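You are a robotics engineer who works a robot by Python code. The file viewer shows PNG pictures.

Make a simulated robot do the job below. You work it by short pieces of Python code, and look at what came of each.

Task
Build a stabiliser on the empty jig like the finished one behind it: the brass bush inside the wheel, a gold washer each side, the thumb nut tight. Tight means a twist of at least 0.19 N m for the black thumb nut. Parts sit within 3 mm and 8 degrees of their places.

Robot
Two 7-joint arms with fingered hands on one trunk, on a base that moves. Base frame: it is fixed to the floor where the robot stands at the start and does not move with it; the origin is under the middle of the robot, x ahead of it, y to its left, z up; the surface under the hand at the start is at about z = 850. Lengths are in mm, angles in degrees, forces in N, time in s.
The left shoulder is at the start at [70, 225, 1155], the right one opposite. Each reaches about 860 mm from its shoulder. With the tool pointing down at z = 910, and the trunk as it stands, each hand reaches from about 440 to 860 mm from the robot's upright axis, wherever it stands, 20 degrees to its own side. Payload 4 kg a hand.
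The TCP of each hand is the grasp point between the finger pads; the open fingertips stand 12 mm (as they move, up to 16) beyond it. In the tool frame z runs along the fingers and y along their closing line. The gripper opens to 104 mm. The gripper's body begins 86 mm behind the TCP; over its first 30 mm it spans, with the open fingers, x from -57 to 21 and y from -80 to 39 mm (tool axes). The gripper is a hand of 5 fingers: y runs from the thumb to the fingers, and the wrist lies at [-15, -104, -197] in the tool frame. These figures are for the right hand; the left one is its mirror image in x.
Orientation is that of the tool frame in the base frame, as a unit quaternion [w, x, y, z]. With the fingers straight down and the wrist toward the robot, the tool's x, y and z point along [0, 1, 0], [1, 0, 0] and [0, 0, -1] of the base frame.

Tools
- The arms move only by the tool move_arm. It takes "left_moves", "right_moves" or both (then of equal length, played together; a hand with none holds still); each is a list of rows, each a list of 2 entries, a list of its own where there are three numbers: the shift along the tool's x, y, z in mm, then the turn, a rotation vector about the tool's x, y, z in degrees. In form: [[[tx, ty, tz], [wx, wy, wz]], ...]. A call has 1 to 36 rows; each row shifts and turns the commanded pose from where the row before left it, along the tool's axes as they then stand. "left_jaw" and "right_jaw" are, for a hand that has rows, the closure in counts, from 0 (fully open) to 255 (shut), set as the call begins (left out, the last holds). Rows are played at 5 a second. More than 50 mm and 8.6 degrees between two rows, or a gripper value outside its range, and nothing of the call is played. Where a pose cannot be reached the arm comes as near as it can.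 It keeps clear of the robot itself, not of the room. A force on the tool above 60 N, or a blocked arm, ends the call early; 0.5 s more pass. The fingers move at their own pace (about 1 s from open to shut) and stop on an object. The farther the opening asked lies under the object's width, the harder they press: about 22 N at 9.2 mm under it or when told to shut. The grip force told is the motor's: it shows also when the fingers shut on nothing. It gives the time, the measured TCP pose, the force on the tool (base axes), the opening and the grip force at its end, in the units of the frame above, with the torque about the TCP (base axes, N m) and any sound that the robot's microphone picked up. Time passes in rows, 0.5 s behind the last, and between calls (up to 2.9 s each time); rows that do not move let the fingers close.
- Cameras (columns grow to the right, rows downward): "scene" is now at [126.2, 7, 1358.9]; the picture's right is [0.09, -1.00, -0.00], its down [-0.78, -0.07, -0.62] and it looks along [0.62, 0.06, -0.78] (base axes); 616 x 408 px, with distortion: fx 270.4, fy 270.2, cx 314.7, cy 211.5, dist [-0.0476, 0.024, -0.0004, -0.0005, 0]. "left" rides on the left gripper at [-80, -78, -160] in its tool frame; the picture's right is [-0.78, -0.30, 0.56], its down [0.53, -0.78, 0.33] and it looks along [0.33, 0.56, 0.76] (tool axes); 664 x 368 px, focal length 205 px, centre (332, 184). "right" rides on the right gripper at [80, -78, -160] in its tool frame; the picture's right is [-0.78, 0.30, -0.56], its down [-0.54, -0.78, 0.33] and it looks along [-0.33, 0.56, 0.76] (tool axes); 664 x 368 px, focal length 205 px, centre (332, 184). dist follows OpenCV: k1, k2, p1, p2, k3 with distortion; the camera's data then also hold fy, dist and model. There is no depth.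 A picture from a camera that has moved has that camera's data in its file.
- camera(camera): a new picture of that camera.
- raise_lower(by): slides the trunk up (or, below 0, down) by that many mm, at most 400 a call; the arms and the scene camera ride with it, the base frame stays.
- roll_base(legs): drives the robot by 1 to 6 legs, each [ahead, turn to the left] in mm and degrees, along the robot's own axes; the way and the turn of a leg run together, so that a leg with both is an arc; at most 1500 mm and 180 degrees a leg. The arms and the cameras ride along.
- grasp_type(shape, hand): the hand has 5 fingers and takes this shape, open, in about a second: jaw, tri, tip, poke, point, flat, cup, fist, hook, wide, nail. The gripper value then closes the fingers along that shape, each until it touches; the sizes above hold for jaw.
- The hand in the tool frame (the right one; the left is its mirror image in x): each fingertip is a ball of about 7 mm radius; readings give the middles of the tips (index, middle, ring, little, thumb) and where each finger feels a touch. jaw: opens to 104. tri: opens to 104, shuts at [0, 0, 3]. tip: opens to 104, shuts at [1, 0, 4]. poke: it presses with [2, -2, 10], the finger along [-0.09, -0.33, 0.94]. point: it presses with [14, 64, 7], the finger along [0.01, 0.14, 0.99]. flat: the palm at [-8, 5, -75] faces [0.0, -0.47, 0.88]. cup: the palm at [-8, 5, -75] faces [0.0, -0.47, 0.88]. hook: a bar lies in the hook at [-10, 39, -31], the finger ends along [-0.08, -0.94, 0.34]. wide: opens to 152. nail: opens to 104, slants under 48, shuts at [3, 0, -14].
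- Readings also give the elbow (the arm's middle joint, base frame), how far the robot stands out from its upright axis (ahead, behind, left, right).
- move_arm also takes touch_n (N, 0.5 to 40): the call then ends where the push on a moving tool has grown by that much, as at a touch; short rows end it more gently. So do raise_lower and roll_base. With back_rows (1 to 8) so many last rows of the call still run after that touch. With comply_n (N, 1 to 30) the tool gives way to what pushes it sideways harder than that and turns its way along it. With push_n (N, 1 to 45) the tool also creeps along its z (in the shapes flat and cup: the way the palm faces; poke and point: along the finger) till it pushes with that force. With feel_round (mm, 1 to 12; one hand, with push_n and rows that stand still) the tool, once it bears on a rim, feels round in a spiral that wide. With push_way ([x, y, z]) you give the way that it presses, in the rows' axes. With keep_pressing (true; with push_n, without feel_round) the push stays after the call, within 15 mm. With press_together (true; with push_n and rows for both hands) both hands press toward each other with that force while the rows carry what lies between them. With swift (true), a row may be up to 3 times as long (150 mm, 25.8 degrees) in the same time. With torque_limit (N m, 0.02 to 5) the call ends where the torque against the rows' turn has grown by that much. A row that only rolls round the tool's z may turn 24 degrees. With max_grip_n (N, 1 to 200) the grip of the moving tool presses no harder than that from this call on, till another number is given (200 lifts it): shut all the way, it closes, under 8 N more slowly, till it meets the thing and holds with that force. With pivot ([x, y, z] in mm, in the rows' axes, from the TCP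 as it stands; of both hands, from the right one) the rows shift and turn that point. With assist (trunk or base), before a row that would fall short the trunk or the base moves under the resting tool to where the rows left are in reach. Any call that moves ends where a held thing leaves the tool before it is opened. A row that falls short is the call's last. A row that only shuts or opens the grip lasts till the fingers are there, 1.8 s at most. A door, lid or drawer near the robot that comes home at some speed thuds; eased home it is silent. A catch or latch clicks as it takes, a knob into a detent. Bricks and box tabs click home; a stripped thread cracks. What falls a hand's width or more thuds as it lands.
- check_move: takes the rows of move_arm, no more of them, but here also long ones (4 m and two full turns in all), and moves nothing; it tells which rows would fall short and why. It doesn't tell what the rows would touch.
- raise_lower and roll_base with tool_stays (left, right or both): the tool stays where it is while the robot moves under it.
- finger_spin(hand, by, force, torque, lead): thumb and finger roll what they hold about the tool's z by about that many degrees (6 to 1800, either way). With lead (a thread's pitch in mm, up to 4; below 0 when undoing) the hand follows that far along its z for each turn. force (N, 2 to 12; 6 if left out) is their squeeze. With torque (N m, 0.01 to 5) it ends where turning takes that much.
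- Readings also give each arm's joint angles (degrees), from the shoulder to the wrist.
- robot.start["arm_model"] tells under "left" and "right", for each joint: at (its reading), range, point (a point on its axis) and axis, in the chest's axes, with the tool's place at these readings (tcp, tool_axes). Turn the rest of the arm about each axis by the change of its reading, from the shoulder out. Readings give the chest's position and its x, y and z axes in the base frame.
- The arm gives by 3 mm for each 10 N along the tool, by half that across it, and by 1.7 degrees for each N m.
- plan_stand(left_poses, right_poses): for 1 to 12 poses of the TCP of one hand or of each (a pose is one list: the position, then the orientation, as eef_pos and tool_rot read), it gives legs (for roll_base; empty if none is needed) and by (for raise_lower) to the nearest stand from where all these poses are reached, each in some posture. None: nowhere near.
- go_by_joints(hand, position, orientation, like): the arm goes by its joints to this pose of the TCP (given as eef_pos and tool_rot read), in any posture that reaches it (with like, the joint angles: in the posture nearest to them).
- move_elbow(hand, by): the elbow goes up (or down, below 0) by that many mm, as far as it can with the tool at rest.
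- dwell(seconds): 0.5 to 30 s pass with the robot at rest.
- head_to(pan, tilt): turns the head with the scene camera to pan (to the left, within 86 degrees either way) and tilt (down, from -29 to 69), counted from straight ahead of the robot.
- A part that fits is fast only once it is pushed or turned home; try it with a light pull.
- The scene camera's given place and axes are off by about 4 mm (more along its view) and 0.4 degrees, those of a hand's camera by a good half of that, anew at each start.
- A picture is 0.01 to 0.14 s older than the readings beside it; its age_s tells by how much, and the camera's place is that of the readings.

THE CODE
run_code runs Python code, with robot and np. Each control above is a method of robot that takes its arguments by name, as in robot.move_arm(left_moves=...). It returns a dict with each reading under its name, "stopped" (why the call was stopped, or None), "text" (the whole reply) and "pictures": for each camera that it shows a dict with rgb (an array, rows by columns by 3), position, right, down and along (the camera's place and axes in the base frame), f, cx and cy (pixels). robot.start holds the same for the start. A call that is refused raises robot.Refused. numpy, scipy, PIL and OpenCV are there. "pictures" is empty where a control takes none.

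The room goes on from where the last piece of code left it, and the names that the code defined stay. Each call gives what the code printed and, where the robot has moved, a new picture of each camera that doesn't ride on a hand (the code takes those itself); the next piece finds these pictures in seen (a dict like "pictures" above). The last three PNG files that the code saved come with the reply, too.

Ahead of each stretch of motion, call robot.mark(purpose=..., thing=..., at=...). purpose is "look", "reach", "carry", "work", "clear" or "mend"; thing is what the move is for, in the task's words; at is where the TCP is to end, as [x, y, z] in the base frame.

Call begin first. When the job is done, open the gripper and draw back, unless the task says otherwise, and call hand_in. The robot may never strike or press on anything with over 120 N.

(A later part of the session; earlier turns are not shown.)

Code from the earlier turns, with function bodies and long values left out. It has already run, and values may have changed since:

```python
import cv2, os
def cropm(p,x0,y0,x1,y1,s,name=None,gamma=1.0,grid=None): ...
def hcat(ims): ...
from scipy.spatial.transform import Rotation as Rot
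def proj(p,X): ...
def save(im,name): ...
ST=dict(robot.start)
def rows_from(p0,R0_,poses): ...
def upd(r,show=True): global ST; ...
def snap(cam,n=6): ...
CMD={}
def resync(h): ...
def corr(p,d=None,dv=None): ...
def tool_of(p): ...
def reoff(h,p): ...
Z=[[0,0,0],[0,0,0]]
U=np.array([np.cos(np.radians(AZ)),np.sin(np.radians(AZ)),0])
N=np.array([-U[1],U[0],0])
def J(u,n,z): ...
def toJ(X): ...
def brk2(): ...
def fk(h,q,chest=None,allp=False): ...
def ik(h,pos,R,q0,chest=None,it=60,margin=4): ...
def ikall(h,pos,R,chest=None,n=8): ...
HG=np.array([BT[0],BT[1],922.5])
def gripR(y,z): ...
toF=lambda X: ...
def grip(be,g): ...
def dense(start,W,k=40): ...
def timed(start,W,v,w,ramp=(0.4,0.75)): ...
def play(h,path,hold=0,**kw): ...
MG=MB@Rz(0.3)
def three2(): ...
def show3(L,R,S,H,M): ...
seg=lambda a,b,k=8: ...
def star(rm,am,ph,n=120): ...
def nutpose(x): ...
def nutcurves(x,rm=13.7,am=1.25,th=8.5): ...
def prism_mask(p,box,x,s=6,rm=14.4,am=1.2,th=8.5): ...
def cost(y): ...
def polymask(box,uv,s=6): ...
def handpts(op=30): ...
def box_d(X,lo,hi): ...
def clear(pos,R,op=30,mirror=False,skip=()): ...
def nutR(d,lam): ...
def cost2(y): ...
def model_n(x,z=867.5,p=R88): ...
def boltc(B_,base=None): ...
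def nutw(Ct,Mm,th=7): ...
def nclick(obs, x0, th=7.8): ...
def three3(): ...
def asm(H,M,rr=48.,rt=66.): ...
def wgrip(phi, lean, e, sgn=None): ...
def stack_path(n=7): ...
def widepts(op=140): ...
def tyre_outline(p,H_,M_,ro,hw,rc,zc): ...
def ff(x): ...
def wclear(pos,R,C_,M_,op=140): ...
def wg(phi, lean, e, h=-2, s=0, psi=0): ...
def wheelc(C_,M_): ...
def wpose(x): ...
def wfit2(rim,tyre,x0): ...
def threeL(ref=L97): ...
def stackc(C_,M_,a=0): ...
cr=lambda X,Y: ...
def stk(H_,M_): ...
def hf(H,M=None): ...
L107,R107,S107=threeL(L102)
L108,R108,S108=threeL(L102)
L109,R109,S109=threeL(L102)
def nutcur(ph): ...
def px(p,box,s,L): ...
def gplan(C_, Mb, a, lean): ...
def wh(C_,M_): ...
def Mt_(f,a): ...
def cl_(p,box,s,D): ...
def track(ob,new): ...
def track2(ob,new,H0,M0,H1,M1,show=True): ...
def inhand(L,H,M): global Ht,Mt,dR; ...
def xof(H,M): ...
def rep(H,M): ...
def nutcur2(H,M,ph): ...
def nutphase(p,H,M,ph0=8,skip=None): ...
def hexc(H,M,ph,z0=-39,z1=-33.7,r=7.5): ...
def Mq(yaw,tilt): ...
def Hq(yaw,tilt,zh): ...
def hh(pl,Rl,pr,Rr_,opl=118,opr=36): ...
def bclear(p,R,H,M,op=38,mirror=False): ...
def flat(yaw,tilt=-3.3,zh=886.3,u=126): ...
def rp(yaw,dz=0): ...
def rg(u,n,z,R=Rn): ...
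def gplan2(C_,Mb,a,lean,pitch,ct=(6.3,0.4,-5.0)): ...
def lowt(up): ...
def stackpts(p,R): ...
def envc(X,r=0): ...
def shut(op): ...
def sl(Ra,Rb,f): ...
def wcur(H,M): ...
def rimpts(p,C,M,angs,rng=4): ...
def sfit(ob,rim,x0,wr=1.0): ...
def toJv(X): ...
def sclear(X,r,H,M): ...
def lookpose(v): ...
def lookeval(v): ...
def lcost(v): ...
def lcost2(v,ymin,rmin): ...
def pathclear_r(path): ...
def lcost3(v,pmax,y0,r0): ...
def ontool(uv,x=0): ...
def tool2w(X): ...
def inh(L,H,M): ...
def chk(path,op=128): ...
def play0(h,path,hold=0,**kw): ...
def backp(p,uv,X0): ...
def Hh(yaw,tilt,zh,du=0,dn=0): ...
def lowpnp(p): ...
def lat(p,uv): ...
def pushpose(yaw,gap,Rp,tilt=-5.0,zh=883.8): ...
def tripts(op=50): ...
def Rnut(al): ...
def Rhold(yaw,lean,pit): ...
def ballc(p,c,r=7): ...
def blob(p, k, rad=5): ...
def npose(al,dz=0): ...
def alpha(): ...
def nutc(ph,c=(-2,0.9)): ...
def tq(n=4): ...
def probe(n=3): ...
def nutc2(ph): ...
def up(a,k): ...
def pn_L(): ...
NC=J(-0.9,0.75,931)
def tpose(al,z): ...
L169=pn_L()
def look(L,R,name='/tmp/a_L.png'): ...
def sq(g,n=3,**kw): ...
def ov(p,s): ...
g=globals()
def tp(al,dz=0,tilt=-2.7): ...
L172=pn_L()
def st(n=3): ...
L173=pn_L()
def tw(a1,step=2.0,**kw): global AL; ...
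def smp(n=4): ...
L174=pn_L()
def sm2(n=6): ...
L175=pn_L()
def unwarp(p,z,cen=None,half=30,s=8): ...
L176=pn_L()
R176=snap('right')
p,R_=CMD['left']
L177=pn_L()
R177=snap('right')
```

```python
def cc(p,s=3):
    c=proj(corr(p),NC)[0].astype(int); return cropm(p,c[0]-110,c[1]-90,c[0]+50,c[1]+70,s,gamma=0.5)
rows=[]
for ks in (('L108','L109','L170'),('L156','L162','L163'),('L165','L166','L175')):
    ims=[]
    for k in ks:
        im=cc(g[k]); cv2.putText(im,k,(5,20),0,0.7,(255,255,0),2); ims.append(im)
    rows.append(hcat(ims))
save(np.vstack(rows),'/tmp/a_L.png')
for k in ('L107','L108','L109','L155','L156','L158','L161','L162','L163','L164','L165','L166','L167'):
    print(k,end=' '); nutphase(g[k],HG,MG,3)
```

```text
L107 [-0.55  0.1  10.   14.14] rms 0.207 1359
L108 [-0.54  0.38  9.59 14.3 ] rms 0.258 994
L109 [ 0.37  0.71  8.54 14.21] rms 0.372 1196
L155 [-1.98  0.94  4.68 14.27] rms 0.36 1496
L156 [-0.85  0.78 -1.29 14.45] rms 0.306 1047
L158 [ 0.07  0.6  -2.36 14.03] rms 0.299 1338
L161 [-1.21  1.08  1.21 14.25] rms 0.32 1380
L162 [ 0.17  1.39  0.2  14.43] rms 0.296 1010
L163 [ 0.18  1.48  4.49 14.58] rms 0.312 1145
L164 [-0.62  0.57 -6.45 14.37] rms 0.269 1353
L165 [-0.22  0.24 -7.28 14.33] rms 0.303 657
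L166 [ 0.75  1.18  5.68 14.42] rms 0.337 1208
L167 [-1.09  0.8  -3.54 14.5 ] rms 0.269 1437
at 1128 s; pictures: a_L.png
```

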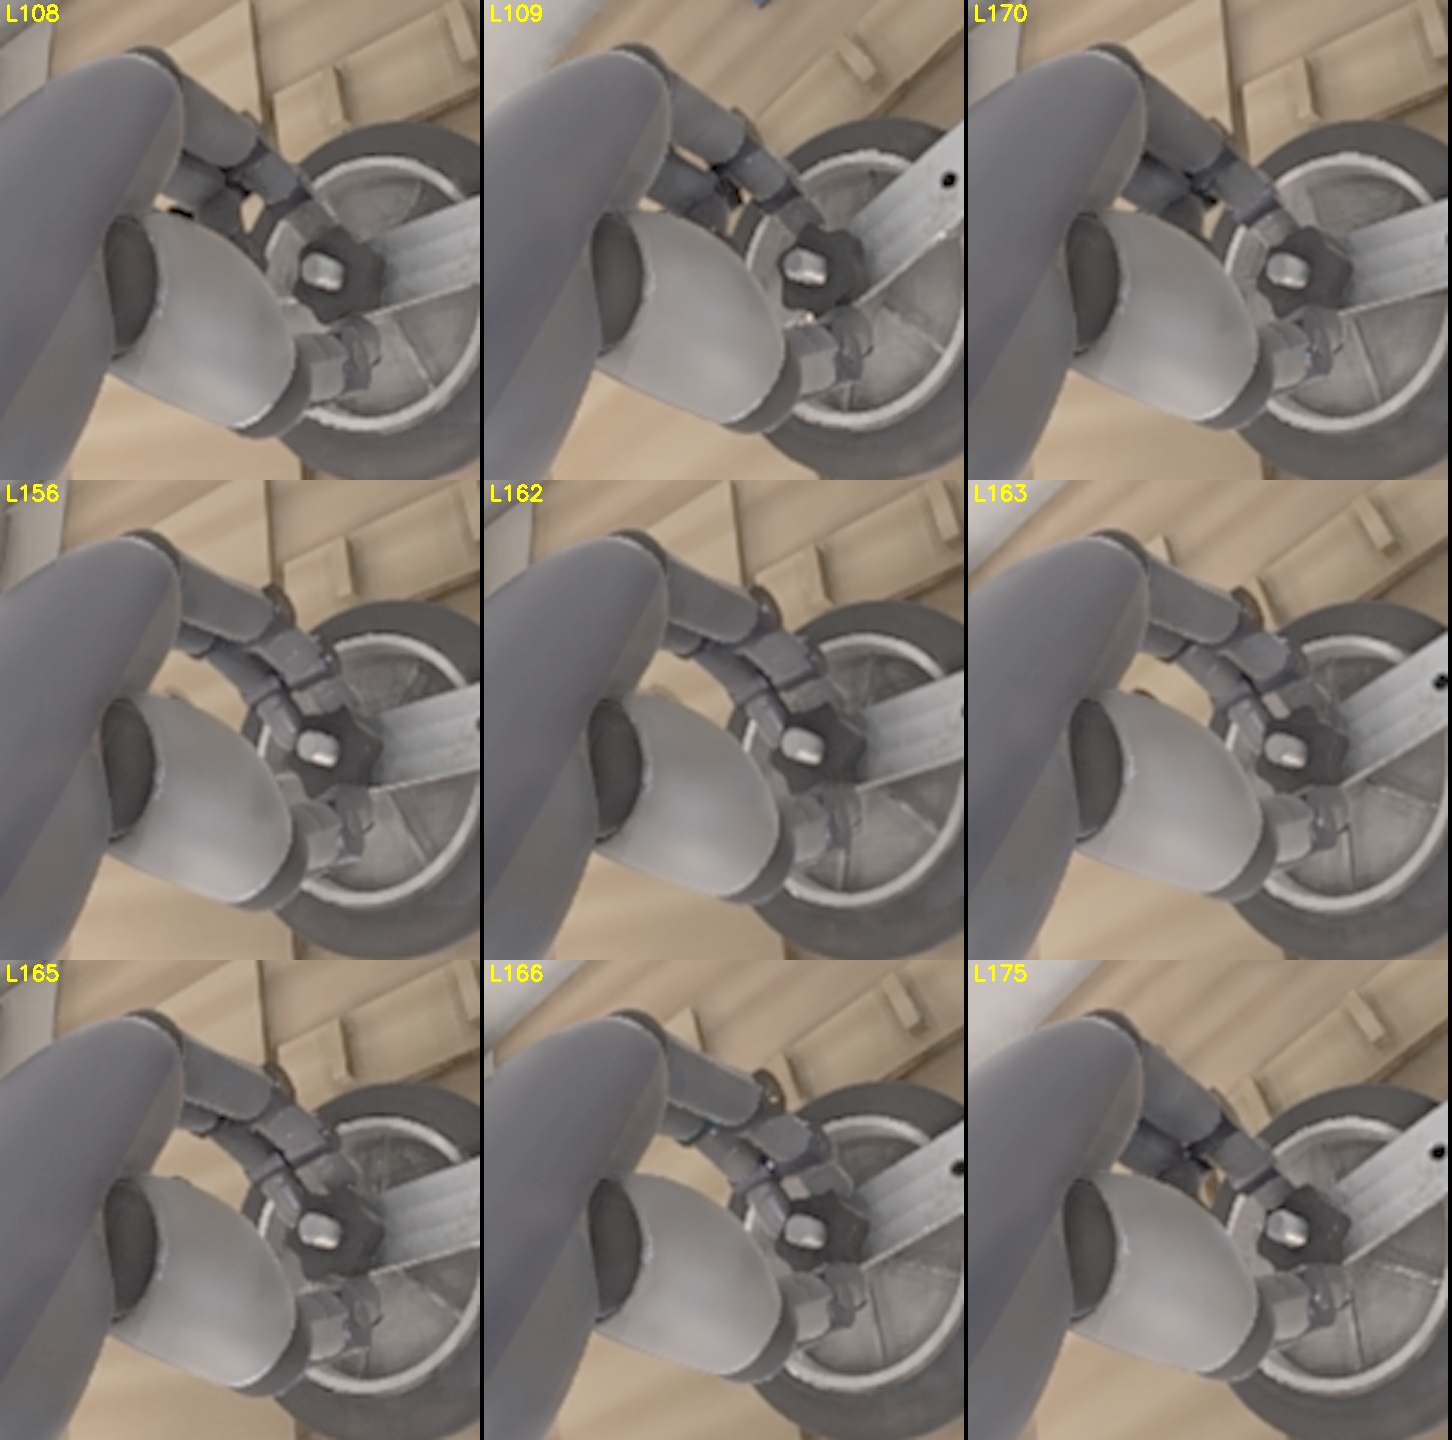

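```python
reoff('left',L177)
NC2=J(-0.7,0.75,929.8); PC=np.array([-0.3,-1.2,3.3]); DZ=0; AL=104
def tp(al,dz=0,tilt=-2.0):
    R_=Rnut(al)@Rot.from_rotvec([np.radians(tilt),0,0]).as_matrix(); return NC2+[0,0,dz]-R_@PC,R_
tgt=tp(104); print(NC2,tgt[0])
robot.mark(purpose='mend',thing='black thumb nut',at=tgt[0].round(1).tolist())
r=play('left',timed(CMD['left'],[tp(96,10),tgt],4,6),hold=2)
L178=pn_L(); print(tool_of(L178)[0],tgt[0]); R178=snap('right'); look(L178,R178)
```

```text
tool [493.23  70.18 948.3 ] reading [493.1  70.2 948.5] rot err [ 0.    0.03 -0.13]
[493.66  68.57 929.8 ] [494.76  68.83 933.14]
stopped: None
t: 1130.2 | left joints allow a turn about the tool's z of: [210.0, -120.0]
left pos [495.2  68.3 933.1] rot [-0.08 -2.03 -2.11] F [0.0, 0.2, 0.2] T [-0.03, 0.0, 0.02] w 39.8 gf 0.1 tip
   tips [[-0.1, 27.1, 4.0], [9.3, -4.3, -46.9], [24.7, -7.1, -56.0], [36.2, -8.2, -62.1], [-0.3, -28.8, 2.2]] q [66.8, 29.0, -68.5, 107.8, 36.8, -89.9, 65.7]
    left_mean force: [-0.11, -0.17, 0.17]
   meas-cmd [ 0.44 -0.53 -0.04]
jig s4 [0.4 0.3] 78; m s2 [ 0.3 -0. ] 18; pnp n 2 [0.27, 0.13, 0.02, 0.01, -0.01, 0.02] rms px 0.05
[495.89  68.23 932.91] [494.76  68.83 933.14]
at 1130 s; pictures: scene, a_L.png
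```

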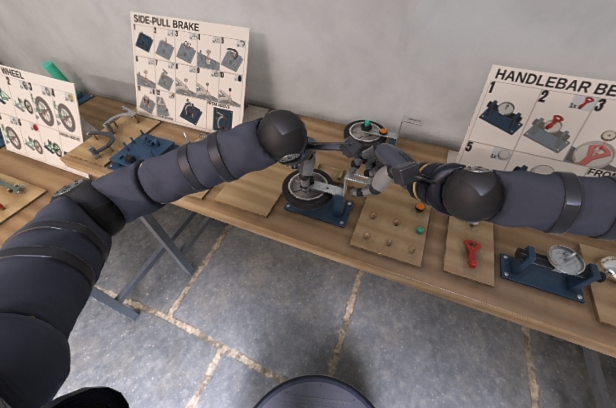

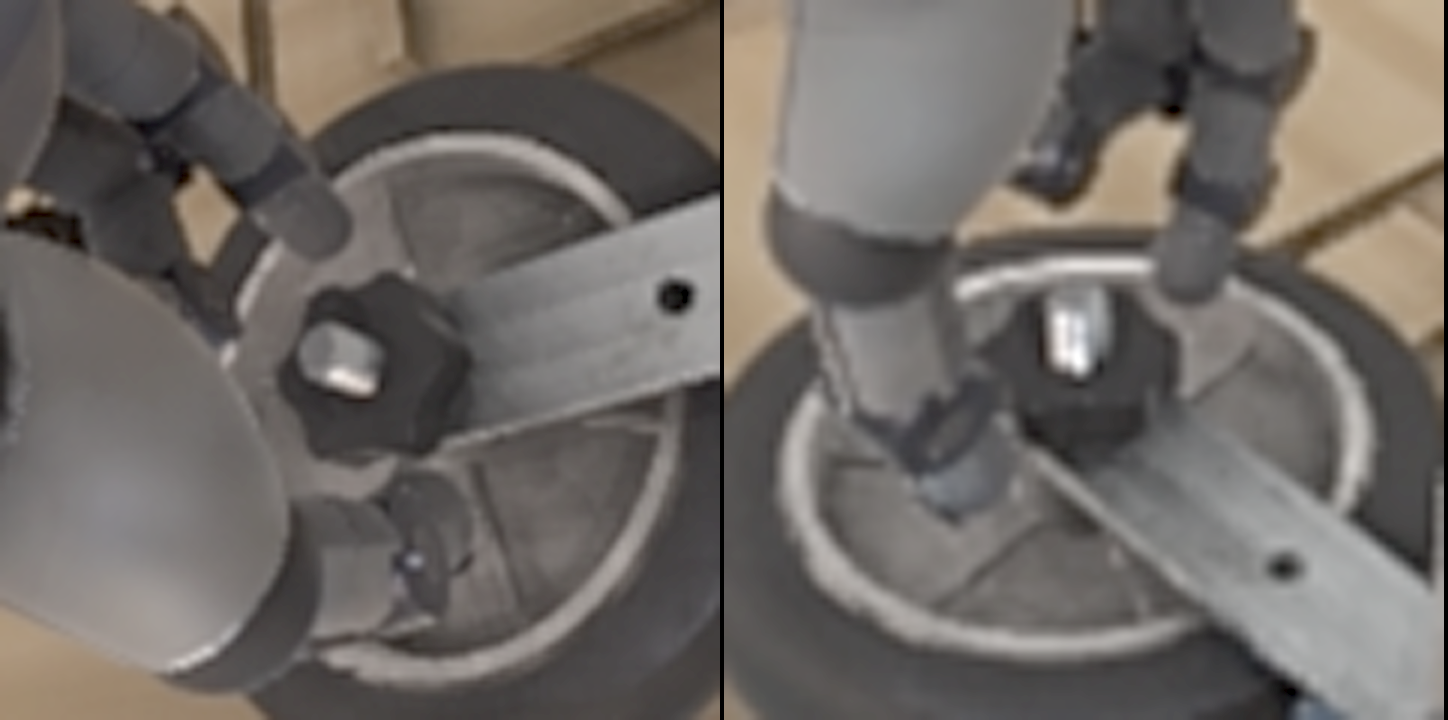

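```python
import time
reoff('left',L178)
r=play0('left',[tp(104)],hold=1)
robot.mark(purpose='work',thing='black thumb nut',at=CMD['left'][0].round(1).tolist())
t0=time.time(); r=sq(3,5); print('wall',time.time()-t0, r['left_grip_width'],r['left_grip_force'],r['left_fingertips'],r.get('left_touch'),r['left_force'],r['left_ft_torque'])
t0=time.time(); smp(2); print('wall',time.time()-t0)
```

```text
tool [495.89  68.23 932.91] reading [495.2  68.3 933.1] rot err [ 0.14  0.01 -0.17]
stopped: None
t: 1130.7 | left joints allow a turn about the tool's z of: [210.0, -120.0]
left pos [494.8  70.  934.8] rot [-0.08 -2.03 -2.11] F [-0.3, -0.7, 0.0] T [-0.04, 0.0, -0.02] w 39.8 gf 0.0 tip
   tips [[-0.1, 27.1, 4.0], [9.3, -4.3, -46.9], [24.7, -7.1, -56.0], [36.2, -8.2, -62.1], [-0.3, -28.8, 2.2]] q [66.8, 29.2, -68.4, 108.1, 37.0, -90.0, 65.7]
wall 8.394853353500366 15.8 3.0 [[-0.7, 15.4, 5.0], [8.6, -2.5, -53.6], [25.3, -6.0, -60.1], [36.6, -7.3, -65.8], [0.1, -18.7, 3.8]] [[0.6, 13.8, 5.3], None, None, None, [0.2, -17.0, 4.5]] [-0.1, -0.5, 2.1] [0.02, -0.03, 0.0]
1133.2 [-0.6, -1.2, 1.3] [-0.54, 0.25, 1.25] [-0.02, 0.04, -0.02] 15.7 2.7 [-0.7, 15.4, 5.0] [0.2, -19.9, 4.5] [[-0.3, 14.3, 3.5], None, None, None, [0.2, -17.6, 3.9]] [494.7, 69.8, 935.1] 
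1133.7 [-1.2, -1.0, 1.6] [0.03, -0.52, 1.47] [-0.02, 0.0, 0.0] 15.7 3.3 [-0.7, 15.4, 5.0] [0.2, -19.9, 4.5] [[0.2, 14.2, 4.4], None, None, None, [0.1, -17.3, 4.3]] [494.7, 69.8, 935.2] 
wall 2.8500990867614746
at 1134 s; pictures: scene
```

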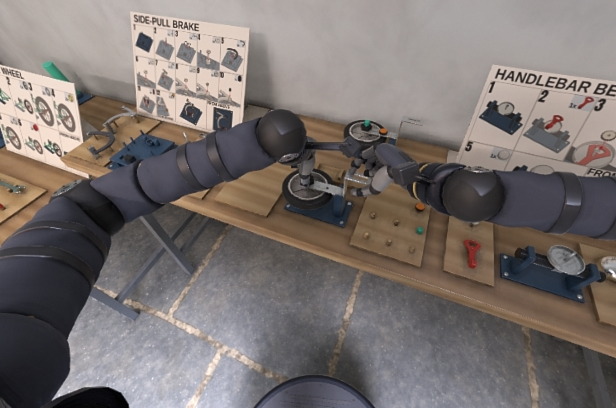

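```python
def rd(r):
    ti=np.array(r['left_fingertips'][0]); tt=np.array(r['left_fingertips'][4]); lag=np.degrees(np.arctan2(ti[0]-tt[0],ti[1]-tt[1]))
    print('t',r['t'],'al',round(alpha(),1),'lag',round(lag,1),'T',r['left_ft_torque'],'F',r['left_force'],'Fm',r.get('left_mean force'),'w',r['left_grip_width'],r['left_grip_force'],'tips',ti,tt,'touch',[x for x in (r.get('left_touch') or []) if x],'z',r['left_eef_pos'][2],r.get('heard') or '',r.get('right_touch') or '')
def tw(a1,step=2.0,hold=2,**kw):
    global AL
    n=max(1,int(round(abs(a1-AL)/step))); path=[tp(a,DZ) for a in np.linspace(AL,a1,n+1)[1:]]
    rs=rows_from(*CMD['left'],path)+[Z]*hold
    r=upd(robot.move_arm(left_moves=rs,**kw))
    if r['stopped']: print('STOP',r['stopped']); resync('left'); AL=alpha()
    else: CMD['left']=path[-1]; AL=a1
    rd(r); return r
DZ=0.7
for a in (100,96,92):
    r=tw(a); r2=upd(robot.dwell(seconds=0.5)); rd(r2)
    if r['stopped'] or not r.get('left_touch') or not r2.get('left_touch') or r2['left_mean force'][2]>4 or r2['left_ft_torque'][2]>0.2: break
```

```text
t 1134.6 al 100.0 lag -0.2 T [-0.01, 0.0, 0.04] F [-0.6, -0.7, 1.1] Fm [-0.63, -0.79, 1.64] w 15.8 2.8 tips [-0.7 15.4  5. ] [ -0.6 -19.1   3.5] touch [[0.7, 13.7, 3.9], [-0.4, -16.7, 3.9]] z 934.7  
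t 1135.1 al 100.3 lag -0.2 T [-0.02, 0.01, 0.02] F [-0.5, 0.2, 1.7] Fm [-0.43, -0.56, 1.39] w 15.8 3.3 tips [-0.7 15.4  5. ] [ -0.6 -19.1   3.5] touch [[0.3, 14.2, 4.4], [1.1, -16.9, 4.4]] z 934.6  
t 1136.4 al 96.2 lag -2.8 T [0.05, 0.12, 0.07] F [-3.1, 2.8, 16.8] Fm [-0.77, 1.07, 11.02] w 17.1 2.6 tips [-2.3 15.1  4.6] [ -0.6 -19.1   3.3] touch [[-0.2, 15.5, 11.0]] z 944.0  
t 1136.9 al 96.1 lag -2.8 T [-0.02, 0.05, 0.05] F [-3.1, 1.6, 15.1] Fm [-3.74, 1.26, 15.96] w 16.3 3.9 tips [-2.3 15.1  4.6] [ -0.6 -19.1   3.3] touch [[-1.2, 15.1, 9.6]] z 943.7
at 1137 s; pictures: scene
```

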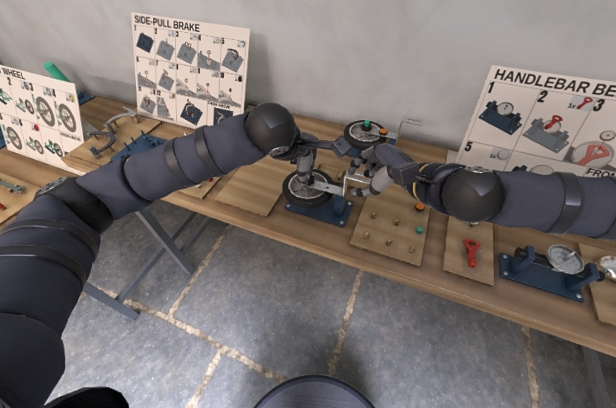

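```python
L179=pn_L(); T_,R_=tool_of(L179); print(T_,CMD['left'][0]); R179=snap('right'); look(L179,R179); nutphase(L179,HG,MG,-5)
for nm,v in (('idx',ST['left_fingertips'][0]),('thumb',ST['left_fingertips'][4]),('touch',[-0.7,15.3,10.3])):
    j=toJ(T_+R_@np.array(v)); d=j[:2]-[-0.7,0.75]; print(nm,j.round(1),'r',np.hypot(*d).round(1),'ang',np.degrees(np.arctan2(d[1],d[0])).round(1))
r2=upd(robot.dwell(seconds=0.5)); rd(r2)
```

```text
jig s4 [-0.5  0.8] 67; m s2 [-0.6  0.3] 16; pnp n 2 [0.34, -0.74, -0.3, -0.03, 0.01, -0.02] rms px 0.14
[492.86  69.57 943.89] [494.78  68.67 933.84]
[-1.17  1.34 -4.09 14.25] rms 0.275 1415
idx [ -0.8  15.1 939.9] r 14.4 ang 90.3
thumb [  1.1 -19.1 939.8] r 19.9 ang -84.7
touch [ -2.4  15.4 934.2] r 14.7 ang 96.6
t 1137.4 al 96.1 lag -1.8 T [-0.01, -0.05, 0.06] F [-2.5, 0.8, 14.9] Fm [-2.97, 1.3, 15.17] w 16.2 2.6 tips [-1.8 14.9  3.5] [ -0.7 -19.4   4.4] touch [[0.1, 15.2, 9.8]] z 942.8
at 1137 s; pictures: scene, a_L.png
```

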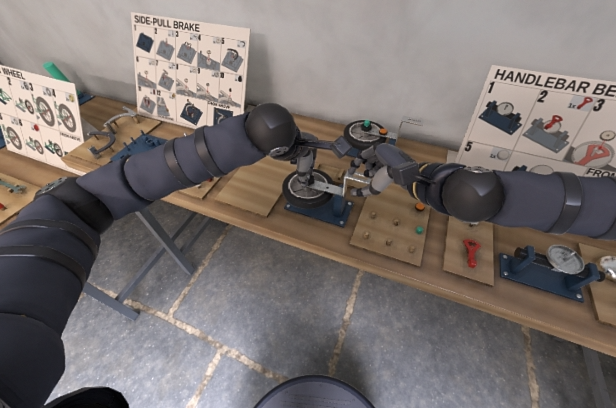

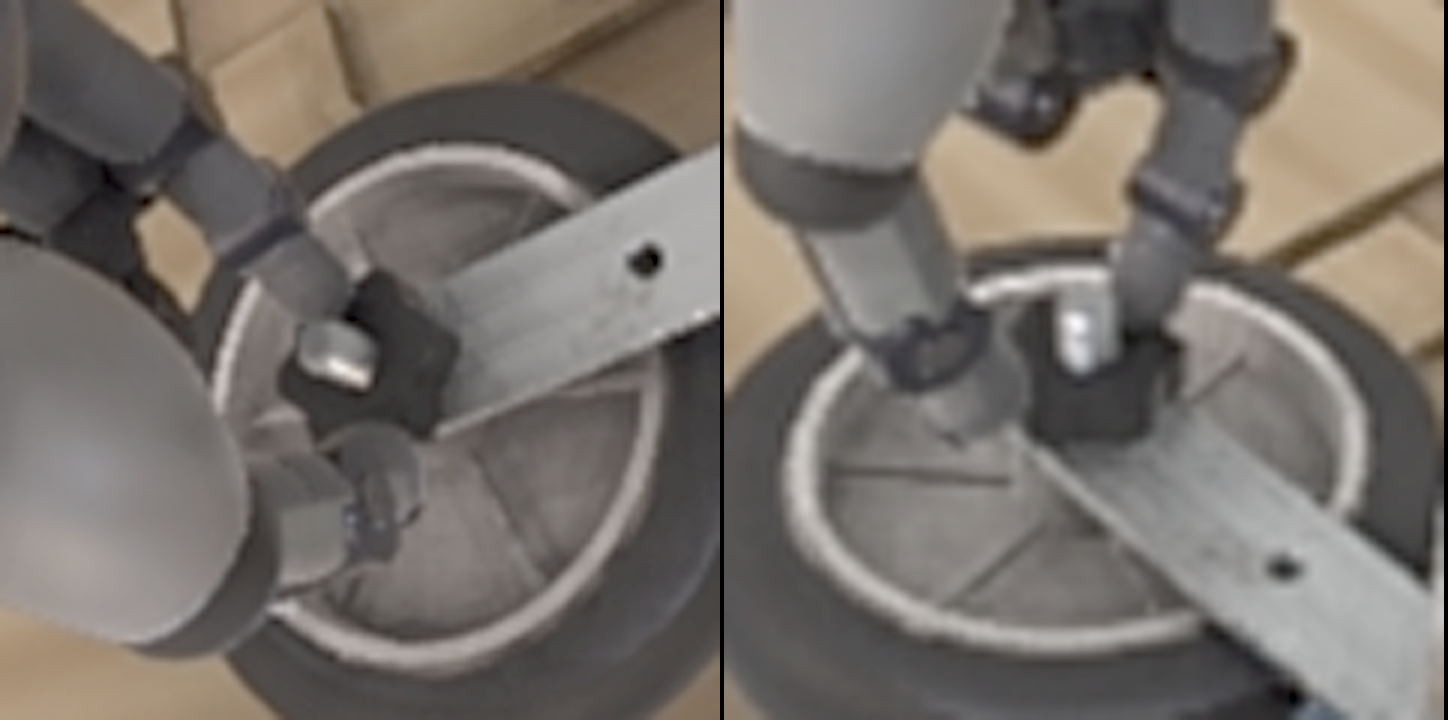

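```python
names=[k for k,v in g.items() if isinstance(v,dict) and 'rgb' in v and v.get('cam')=='right' and 'tool' in v and k[0]=='R']
for k in names:
    p=g[k]; j=toJ(p['tool'][0]); y=p['tool'][1][:,1]
    try: n=int(''.join(ch for ch in k if ch.isdigit()))
    except: continue
    if 70<=n<=110: print(k,j.round(1).tolist(),round(float(np.degrees(np.arctan2(y@N,y@U))),0))
names=[k for k,v in g.items() if isinstance(v,dict) and 'rgb' in v and v.get('cam')=='left' and 'tool' in v and k[0]=='L']
for k in names:
    p=g[k]; j=toJ(p['tool'][0]); y=p['tool'][1][:,1]
    try: n=int(''.join(ch for ch in k if ch.isdigit()))
    except: continue
    if 85<=n<=108: print(k,j.round(1).tolist(),round(float(np.degrees(np.arctan2(y@N,y@U))),0))
```

```text
R70 [158.3, -33.7, 876.5] -140.0
R71 [157.3, -32.1, 873.9] -140.0
R72 [157.7, -31.7, 906.8] -139.0
R73 [157.7, -32.8, 924.5] -139.0
R74 [90.9, 6.5, 1016.1] -180.0
R75 [87.7, 4.0, 976.9] -178.0
R76 [88.6, 4.3, 970.0] -178.0
R77 [89.0, 6.2, 962.5] -178.0
R78 [87.9, 3.5, 952.9] -178.0
R79 [87.5, 3.8, 947.1] -178.0
R80 [90.4, 43.8, 983.2] -178.0
R81 [163.4, 27.5, 914.0] 138.0
R82 [155.2, 8.6, 874.7] 135.0
R83 [153.8, 6.6, 875.5] 135.0
R84 [191.5, 57.4, 880.3] 135.0
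R85 [193.4, 60.1, 870.6] 135.0
R86 [194.5, 61.6, 870.8] 135.0
R87 [198.4, 69.0, 870.8] 132.0
R88 [198.8, 68.4, 869.6] 132.0
R89 [1.0, 0.4, 962.0] 96.0
R90 [-2.3, 0.4, 960.2] 96.0
R91 [-2.0, 2.0, 953.5] 96.0
R92 [-1.7, -0.7, 942.2] 96.0
R93 [1.2, 1.5, 937.8] 96.0
R94 [2.4, 0.4, 937.5] 96.0
R95 [5.0, 2.0, 939.2] 21.0
R96 [248.9, 55.4, 951.5] 133.0
R97 [249.0, 55.5, 951.9] 133.0
R98 [249.2, 55.5, 951.7] 133.0
R99 [249.0, 55.2, 951.8] 133.0
R100 [248.9, 55.7, 951.7] 133.0
R101 [248.8, 55.7, 951.5] 133.0
R102 [248.8, 55.7, 951.5] 133.0
R103 [248.8, 55.7, 951.5] 133.0
R104 [248.9, 55.6, 951.5] 133.0
R105 [249.0, 55.4, 951.6] 133.0
R106 [249.0, 55.4, 951.7] 133.0
R107 [249.0, 55.4, 951.7] 133.0
R108 [248.9, 55.5, 951.7] 133.0
R109 [249.1, 55.4, 951.7] 133.0
R110 [250.5, 53.7, 953.6] 133.0
L86 [-145.6, 6.8, 924.6] 67.0
L89 [-145.6, 6.8, 924.7] 67.0
L90 [-145.6, 6.8, 924.5] 67.0
L91 [-145.6, 6.8, 924.5] 67.0
L92 [-145.7, 6.6, 924.5] 67.0
L93 [-145.6, 6.8, 924.6] 67.0
L94 [-145.7, 6.7, 924.6] 67.0
L95 [-145.7, 6.7, 924.5] 67.0
L96 [-145.5, 6.8, 924.6] 67.0
L97 [-12.6, 32.6, 939.4] 158.0
L98 [4.2, 7.2, 898.5] 158.0
L99 [4.1, 7.4, 898.4] 155.0
L100 [-0.5, 6.9, 911.5] 155.0
L101 [-8.9, 1.9, 925.0] 146.0
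L102 [4.3, -4.4, 923.2] 51.0
L103 [4.3, -4.4, 923.2] 51.0
L104 [5.1, -3.3, 911.1] 51.0
L105 [4.8, -3.8, 903.5] 51.0
L106 [-1.0, 1.4, 961.0] 99.0
L107 [-1.8, 0.1, 934.0] 102.0
L108 [-1.1, 1.0, 933.9] 102.0
at 1137 s; pictures: none, as the robot has not moved
```

```python
def cr(p,s=5):
    T_,R_=p['tool']; c=proj(p,T_+R_@[0,0,4])[0].astype(int); return cropm(p,c[0]-36,c[1]-40,c[0]+36,c[1]+32,s,gamma=0.5)
rows=[]
for ks in (('R87','R88','R89','R91'),('R92','R93','R94','R95')):
    ims=[]
    for k in ks:
        im=cr(g[k]); cv2.putText(im,k,(5,20),0,0.7,(255,255,0),2); ims.append(im)
    rows.append(hcat(ims))
ims=[]
for k in ('L108','L109','L171','L179'):
    im=cr(g[k])[:,::-1].copy(); cv2.putText(im,k+' mirrored',(5,20),0,0.7,(255,255,0),2); ims.append(im)
rows.append(hcat(ims))
save(np.vstack(rows),'/tmp/a_L.png')
```

```text
at 1137 s; pictures: a_L.png
```

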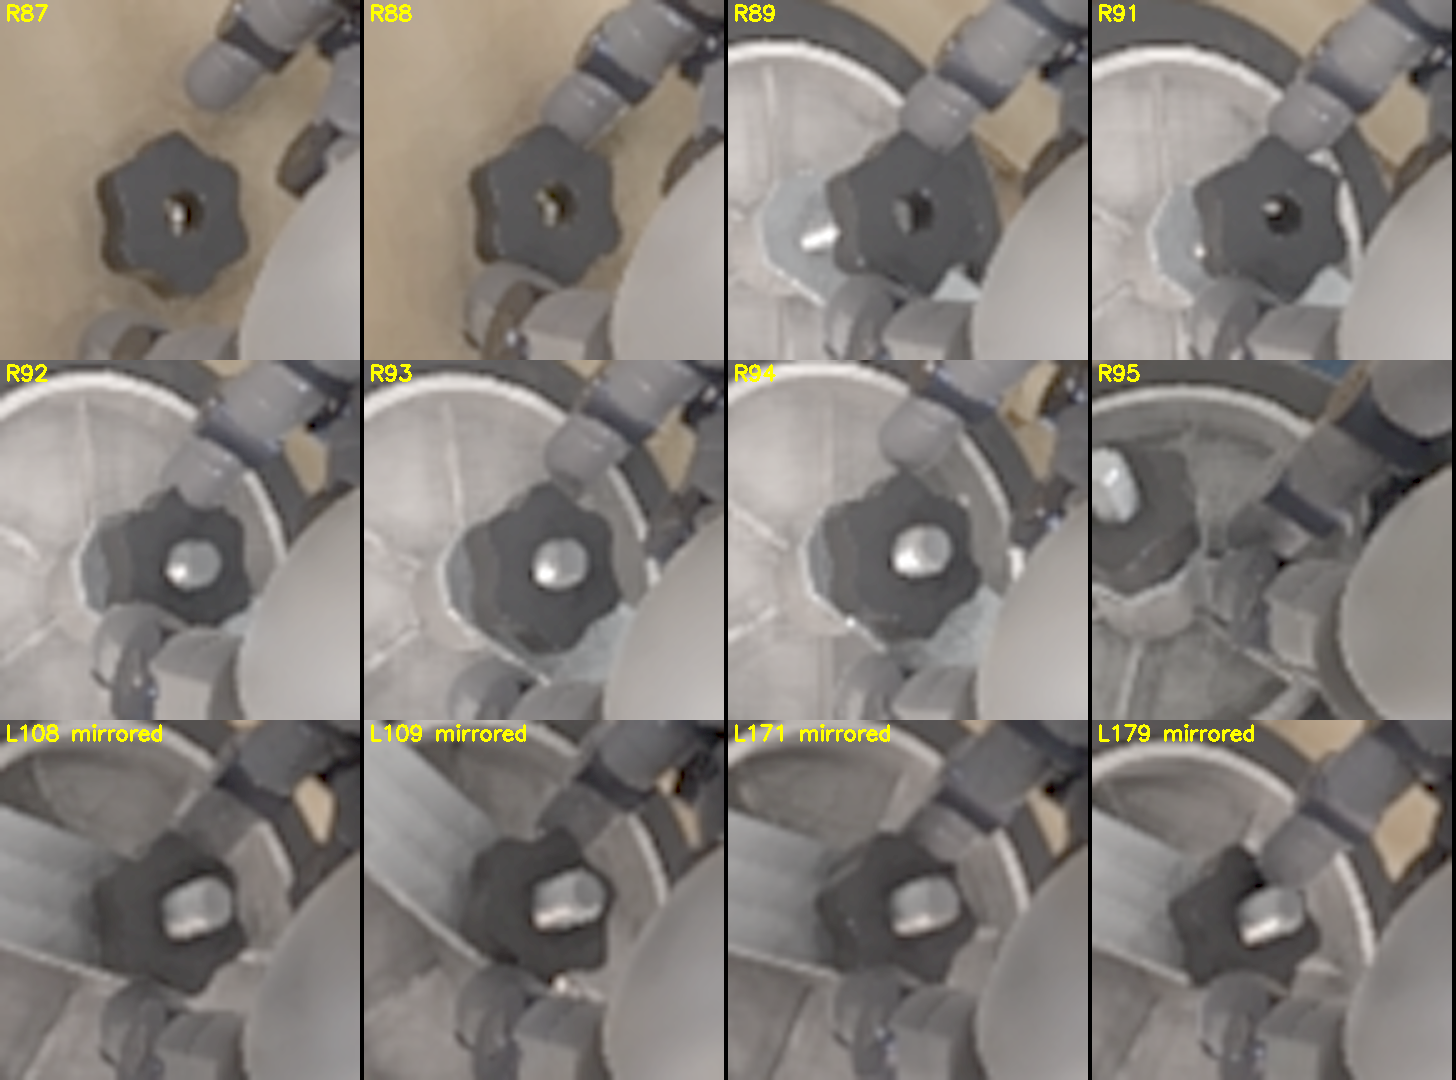

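```python
p,R_=CMD['left']
robot.mark(purpose='mend',thing='black thumb nut',at=(p+[-1,0.5,13]).round(1).tolist())
r=play0('left',[(p+[-1,0.5,6],R_),(p+[-1.5,0.7,12.5],R_)],hold=1)
if r['stopped']:
    p,R_=CMD['left']; r=play0('left',[(p+[0,0,2],R_)])
r=play0('left',timed(CMD['left'],[tp(100,12),tp(103,9)],3,3),left_jaw=160,hold=1)
L180=pn_L(); print(tool_of(L180)[0],CMD['left'][0]); R180=snap('right'); look(L180,R180); nutphase(L180,HG,MG,-5)
```

```text
stopped: None
t: 1138.1 | left joints allow a turn about the tool's z of: [200.0, -130.0]
left pos [493.3  72.7 946.6] rot [ 0.16 -1.95 -9.98] F [0.5, 1.0, 0.8] T [0.07, 0.03, 0.02] w 15.0 gf 3.2 tip
   tips [[-1.9, 13.0, 4.1], [8.1, -2.9, -53.2], [22.9, -6.4, -60.3], [36.8, -6.5, -66.1], [-0.5, -14.3, 3.0]] q [68.4, 31.7, -67.9, 109.0, 41.8, -85.5, 58.4]
    left_touch: [[0.3, 14.4, 11.8], -, -, -, -]
stopped: None
t: 1139.4 | left joints allow a turn about the tool's z of: [210.0, -120.0]
left pos [494.4  68.9 942.4] rot [-0.16 -1.78 -2.92] F [-0.2, -0.1, 0.1] T [-0.03, 0.0, 0.0] w 37.9 gf 0.1 tip
   tips [[0.2, 25.6, 4.2], [8.9, -4.6, -47.3], [25.2, -6.5, -54.4], [36.1, -7.9, -62.5], [0.7, -26.8, 2.6]] q [68.0, 29.5, -68.3, 108.3, 38.6, -90.0, 64.9]
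jig s4 [1.1 0.9] 73; m s2 [0.1 0.4] 17; pnp n 2 [0.95, 0.15, -0.03, 0.01, -0.03, -0.03] rms px 0.12
[494.88  69.41 942.59] [494.76  68.81 942.14]
[-0.63  0.77 -4.4  14.35] rms 0.371 1351
at 1139 s; pictures: scene, a_L.png
```

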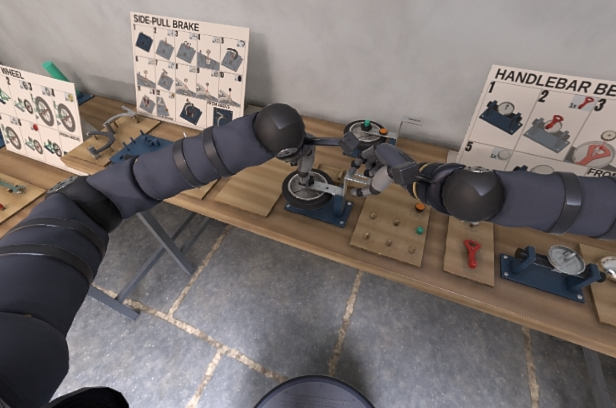

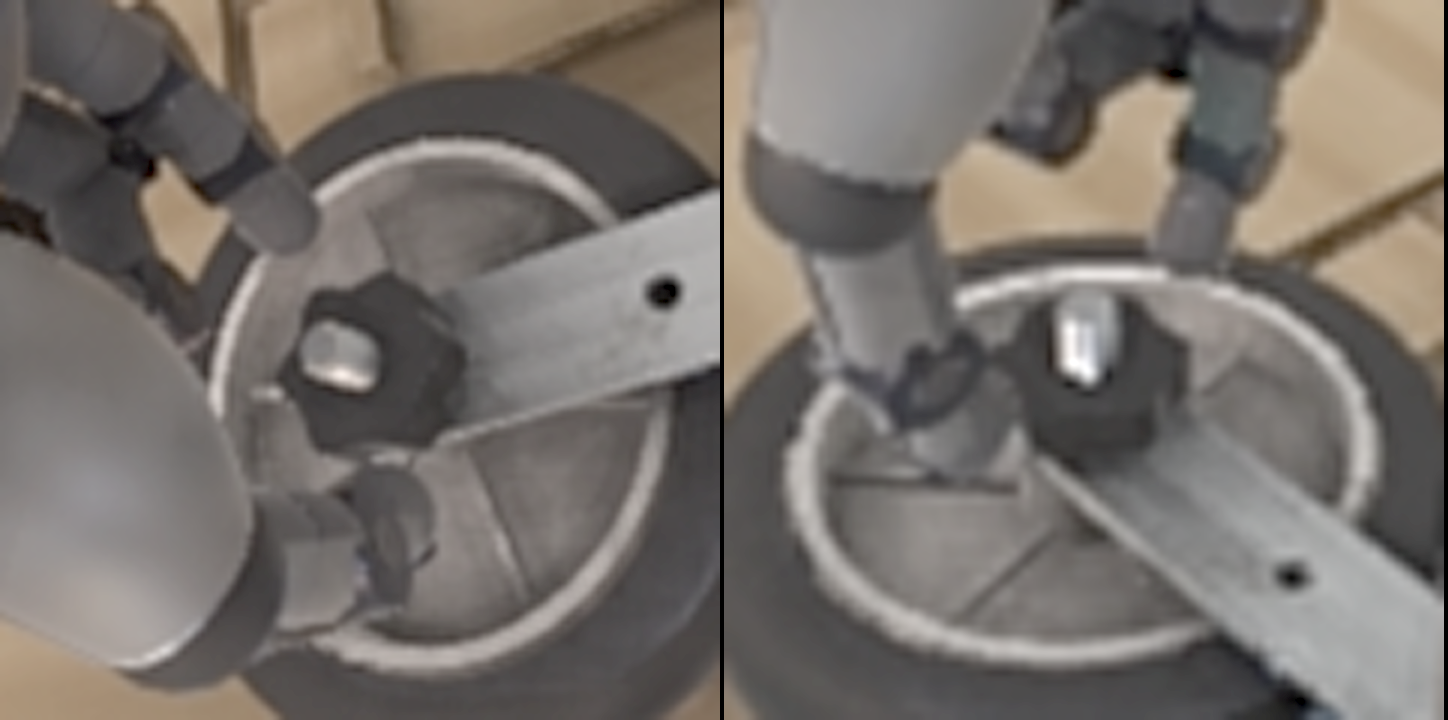

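```python
reoff('left',L180)
PC=np.array([-0.1,-1.4,3.3]); DZ=0; AL=103
robot.mark(purpose='reach',thing='black thumb nut',at=tp(103)[0].round(1).tolist())
r=play0('left',timed(CMD['left'],[tp(103)],3,3),hold=1,touch_n=4)
assert not r['stopped']
r=upd(robot.move_arm(left_moves=[Z]*3,left_jaw=191,max_grip_n=10)); rd(r)
r=upd(robot.dwell(seconds=0.5)); rd(r)
L181=pn_L(); print(tool_of(L181)[0],CMD['left'][0]); R181=snap('right'); look(L181,R181)
```

```text
tool [494.88  69.41 942.59] reading [494.4  68.9 942.4] rot err [ 0.09  0.21 -0.03]
stopped: None
t: 1141.0 | left joints allow a turn about the tool's z of: [210.0, -120.0]
left pos [494.6  67.6 933.3] rot [-0.16 -1.78 -2.92] F [0.8, 0.8, -0.1] T [0.0, 0.0, -0.04] w 37.9 gf 0.1 tip
   tips [[0.2, 25.6, 4.2], [8.9, -4.6, -47.3], [25.2, -6.5, -54.4], [36.1, -7.9, -62.5], [0.7, -26.8, 2.6]] q [67.1, 29.4, -68.8, 108.0, 37.5, -89.2, 65.2]
t 1142.7 al 103.0 lag -0.1 T [0.02, 0.0, -0.01] F [-1.6, -0.2, -0.2] Fm [-1.08, 0.1, 0.12] w 27.9 5.0 tips [ 0.4 19.5  3.1] [  0.5 -21.8   3. ] touch [[0.2, 14.2, 3.5], [-0.2, -17.0, 3.1]] z 933.6  
t 1143.2 al 103.1 lag -2.8 T [0.03, 0.02, 0.01] F [-1.6, -0.1, 0.5] Fm [-1.73, 0.31, -0.21] w 30.1 7.8 tips [-1.6 20.9  3. ] [  0.5 -21.8   3. ] touch [[-0.2, 14.7, 3.0], [1.0, -15.4, 2.3]] z 933.4  
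jig s4 [1.3 0.2] 76; m s2 [ 0.3 -0.8] 16; pnp n 2 [0.67, 0.61, -0.65, 0.03, 0.01, 0.02] rms px 0.18
[494.32  67.75 933.87] [494.95  68.6  933.15]
at 1143 s; pictures: scene, a_L.png
```

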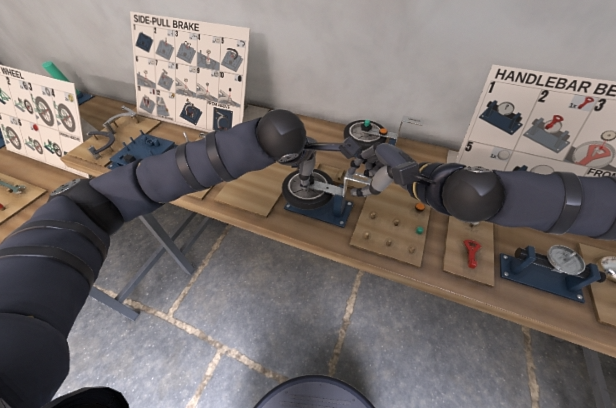

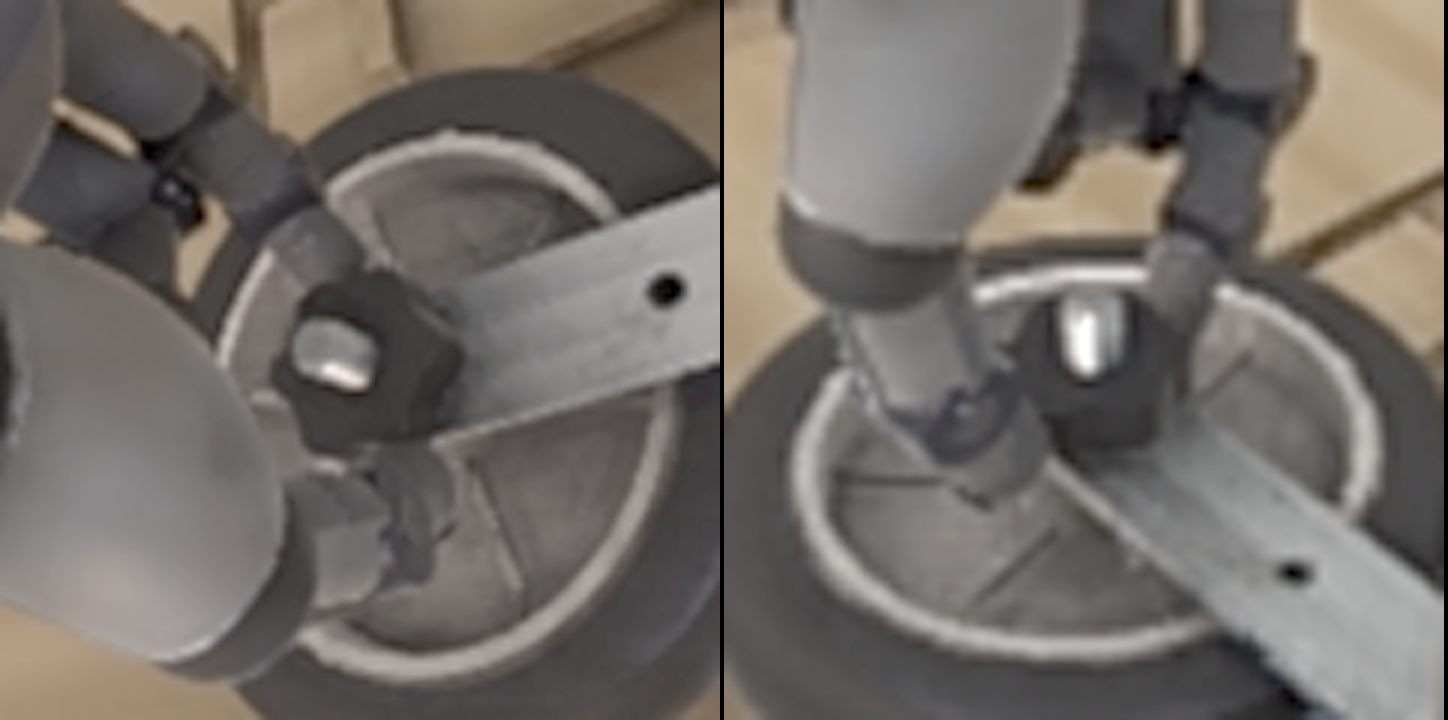

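```python
for i in range(2):
    r=upd(robot.dwell(seconds=0.5)); rd(r)
print(r['left_fingertips'])
```

```text
t 1143.7 al 103.1 lag -0.8 T [0.04, -0.01, 0.01] F [-1.2, -0.1, -0.1] Fm [-1.44, -0.23, 0.0] w 27.6 5.9 tips [-1.  20.1  3.7] [ -0.4 -20.8   3.3] touch [[-0.7, 14.7, 3.1], [-0.2, -16.3, 2.9]] z 933.5  
t 1144.2 al 103.1 lag -0.8 T [0.0, 0.02, -0.01] F [-1.5, -0.3, -0.4] Fm [-1.32, 0.05, 0.41] w 28.0 7.9 tips [-1.  20.1  3.7] [ -0.4 -20.8   3.3] touch [[-0.7, 15.0, 3.8], [0.0, -16.0, 3.5]] z 933.5  
[[-1.0, 20.1, 3.7], [9.3, -1.7, -58.3], [24.8, -3.8, -65.3], [36.8, -5.5, -69.8], [-0.4, -20.8, 3.3]]
at 1144 s; pictures: scene
```

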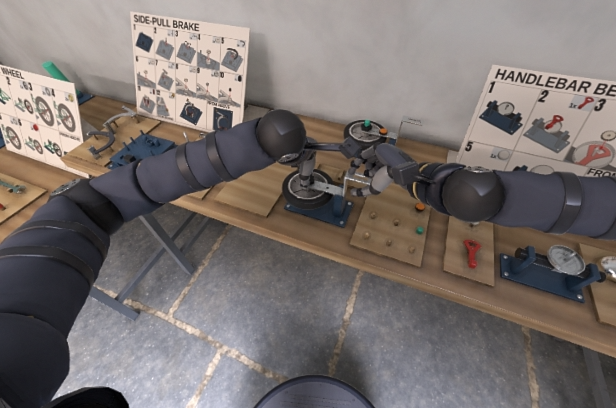

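```python
robot.mark(purpose='work',thing='black thumb nut',at=tp(91)[0].round(1).tolist())
NC2=NC2+[-0.4,0,0]
for a in (99,95,91):
    r=tw(a); r2=upd(robot.dwell(seconds=0.5)); rd(r2)
    if r['stopped'] or not r.get('left_touch') or not r2.get('left_touch') or r2['left_mean force'][2]>3 or r2['left_ft_torque'][2]>0.22: break
```

```text
t 1145.5 al 99.1 lag 1.1 T [0.01, 0.03, 0.04] F [-0.8, 0.1, 0.6] Fm [-0.79, 0.11, 0.25] w 26.2 2.2 tips [-0.7 19.7  4.4] [ -1.5 -21.1   2.5] touch [[-0.8, 15.0, 4.2], [-0.7, -16.7, 4.0]] z 935.0  
t 1146.0 al 99.1 lag -1.0 T [-0.03, 0.0, 0.03] F [0.3, -0.5, 0.4] Fm [-0.03, 0.23, 0.03] w 28.2 4.9 tips [-0.7 19.7  4.4] [  0.  -20.9   1.8] touch [[0.0, 14.8, 2.8], [0.5, -15.5, 2.5]] z 934.9  
t 1147.3 al 95.2 lag 0.3 T [0.03, 0.01, 0.11] F [-0.2, -0.8, 0.1] Fm [-0.34, 0.3, 0.54] w 28.2 4.8 tips [-0.5 21.1  4. ] [ -0.7 -21.1   2.9] touch [[-1.5, 15.1, 4.2], [-0.4, -16.0, 2.9]] z 934.7  
t 1147.9 al 95.2 lag 0.3 T [0.01, -0.02, 0.06] F [-1.5, 0.1, 0.5] Fm [-0.39, 0.15, 0.87] w 26.0 1.8 tips [-0.5 21.1  4. ] [ -0.7 -21.1   2.9] touch [[-0.8, 15.5, 4.0], [-0.4, -16.6, 4.3]] z 935.0  
t 1149.2 al 91.1 lag 0.0 T [-0.01, 0.0, 0.05] F [-1.1, -0.2, 0.6] Fm [-1.16, -0.24, 0.69] w 27.3 3.3 tips [-0.7 20.1  3.4] [ -0.7 -21.1   2.9] touch [[-1.1, 15.8, 4.5], [0.0, -15.4, 3.1]] z 934.6  
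t 1149.7 al 91.1 lag 1.2 T [-0.02, 0.01, 0.09] F [-1.2, -0.1, 1.1] Fm [-0.73, 0.06, 0.34] w 28.1 4.2 tips [ 0.6 21.1  4.2] [ -0.3 -21.5   3.5] touch [[-0.1, 15.5, 2.6], [-0.8, -16.5, 3.1]] z 934.6
at 1150 s; pictures: scene
```

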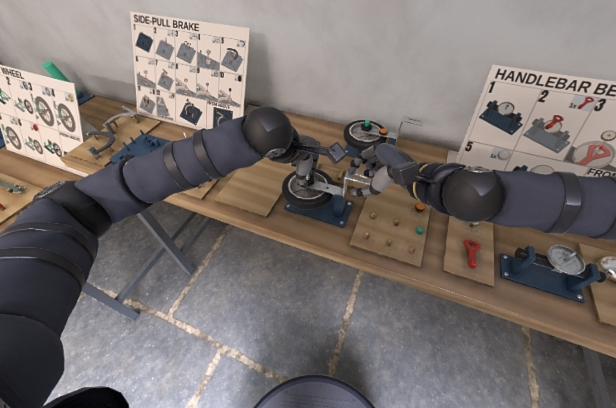

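```python
r=upd(robot.move_arm(left_moves=[Z]*3,left_jaw=199,max_grip_n=18)); rd(r)
r2=upd(robot.dwell(seconds=0.5)); rd(r2); print(r2['left_fingertips'][1])
ok=r.get('left_touch') and r2.get('left_touch') and r2['left_mean force'][2]<3
if ok:
    r=tw(87); r2=upd(robot.dwell(seconds=0.5)); rd(r2)
```

```text
t 1150.5 al 91.1 lag 0.0 T [0.0, 0.02, 0.07] F [-1.0, -0.6, 1.0] Fm [-0.99, -0.17, 0.39] w 26.9 10.3 tips [ 0.2 19.3  4.1] [  0.2 -21.5   3.3] touch [[-0.5, 14.5, 2.9], [0.1, -15.5, 3.8]] z 934.5  
t 1151.0 al 91.1 lag 0.0 T [-0.03, 0.02, 0.08] F [-1.4, -0.3, 0.4] Fm [-1.18, -0.17, 0.11] w 26.9 9.8 tips [ 0.2 19.3  4.1] [  0.2 -21.5   3.3] touch [[-0.3, 15.2, 3.3], [0.3, -16.4, 2.9]] z 934.4  
[8.2, -3.4, -58.0]
t 1151.9 al 87.2 lag 1.3 T [0.0, 0.03, 0.16] F [-0.2, -0.4, 0.2] Fm [-0.8, -1.28, 0.27] w 27.3 10.4 tips [ 0.2 19.3  4.1] [ -0.7 -20.9   3.5] touch [[-1.6, 16.3, 2.5], [0.4, -16.5, 2.7]] z 933.2  
t 1152.4 al 87.4 lag -0.4 T [0.01, -0.01, 0.13] F [0.3, -0.7, 0.2] Fm [-0.57, -1.03, -0.44] w 27.3 11.1 tips [-1.  19.4  3.7] [ -0.7 -20.9   3.5] touch [[-1.0, 16.2, 2.9], [0.0, -16.6, 2.3]] z 933.2
at 1152 s; pictures: scene
```

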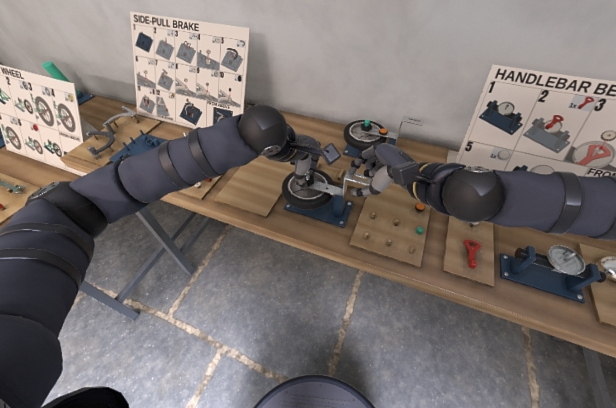

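```python
r=tw(83)
for i in range(2): r2=upd(robot.dwell(seconds=0.5)); rd(r2)
```

```text
t 1153.7 al 83.2 lag -3.0 T [0.01, 0.01, 0.12] F [0.7, 0.7, 0.0] Fm [-0.44, 0.51, 0.44] w 25.3 7.4 tips [ 0.2 20.5  4.5] [  2.4 -21.6   2.7] touch [[-0.8, 16.5, 4.0], [0.7, -14.3, 3.0]] z 934.8  
t 1154.2 al 83.2 lag -5.3 T [0.0, 0.03, 0.11] F [0.8, 0.6, 0.3] Fm [-0.26, 0.57, -0.3] w 25.4 7.1 tips [-1.4 19.5  3.8] [  2.4 -21.6   2.7] touch [[-2.9, 14.2, 4.3], [1.3, -16.5, 3.2]] z 934.7  
t 1154.7 al 83.2 lag -0.6 T [0.0, 0.01, 0.05] F [-0.6, 0.1, 0.8] Fm [-0.19, 0.53, 0.03] w 25.0 6.3 tips [ 0.3 19.7  4.3] [  0.7 -21.1   3.5] touch [[-2.7, 15.0, 4.1], [-0.3, -15.5, 2.6]] z 934.8
at 1155 s; pictures: scene
```

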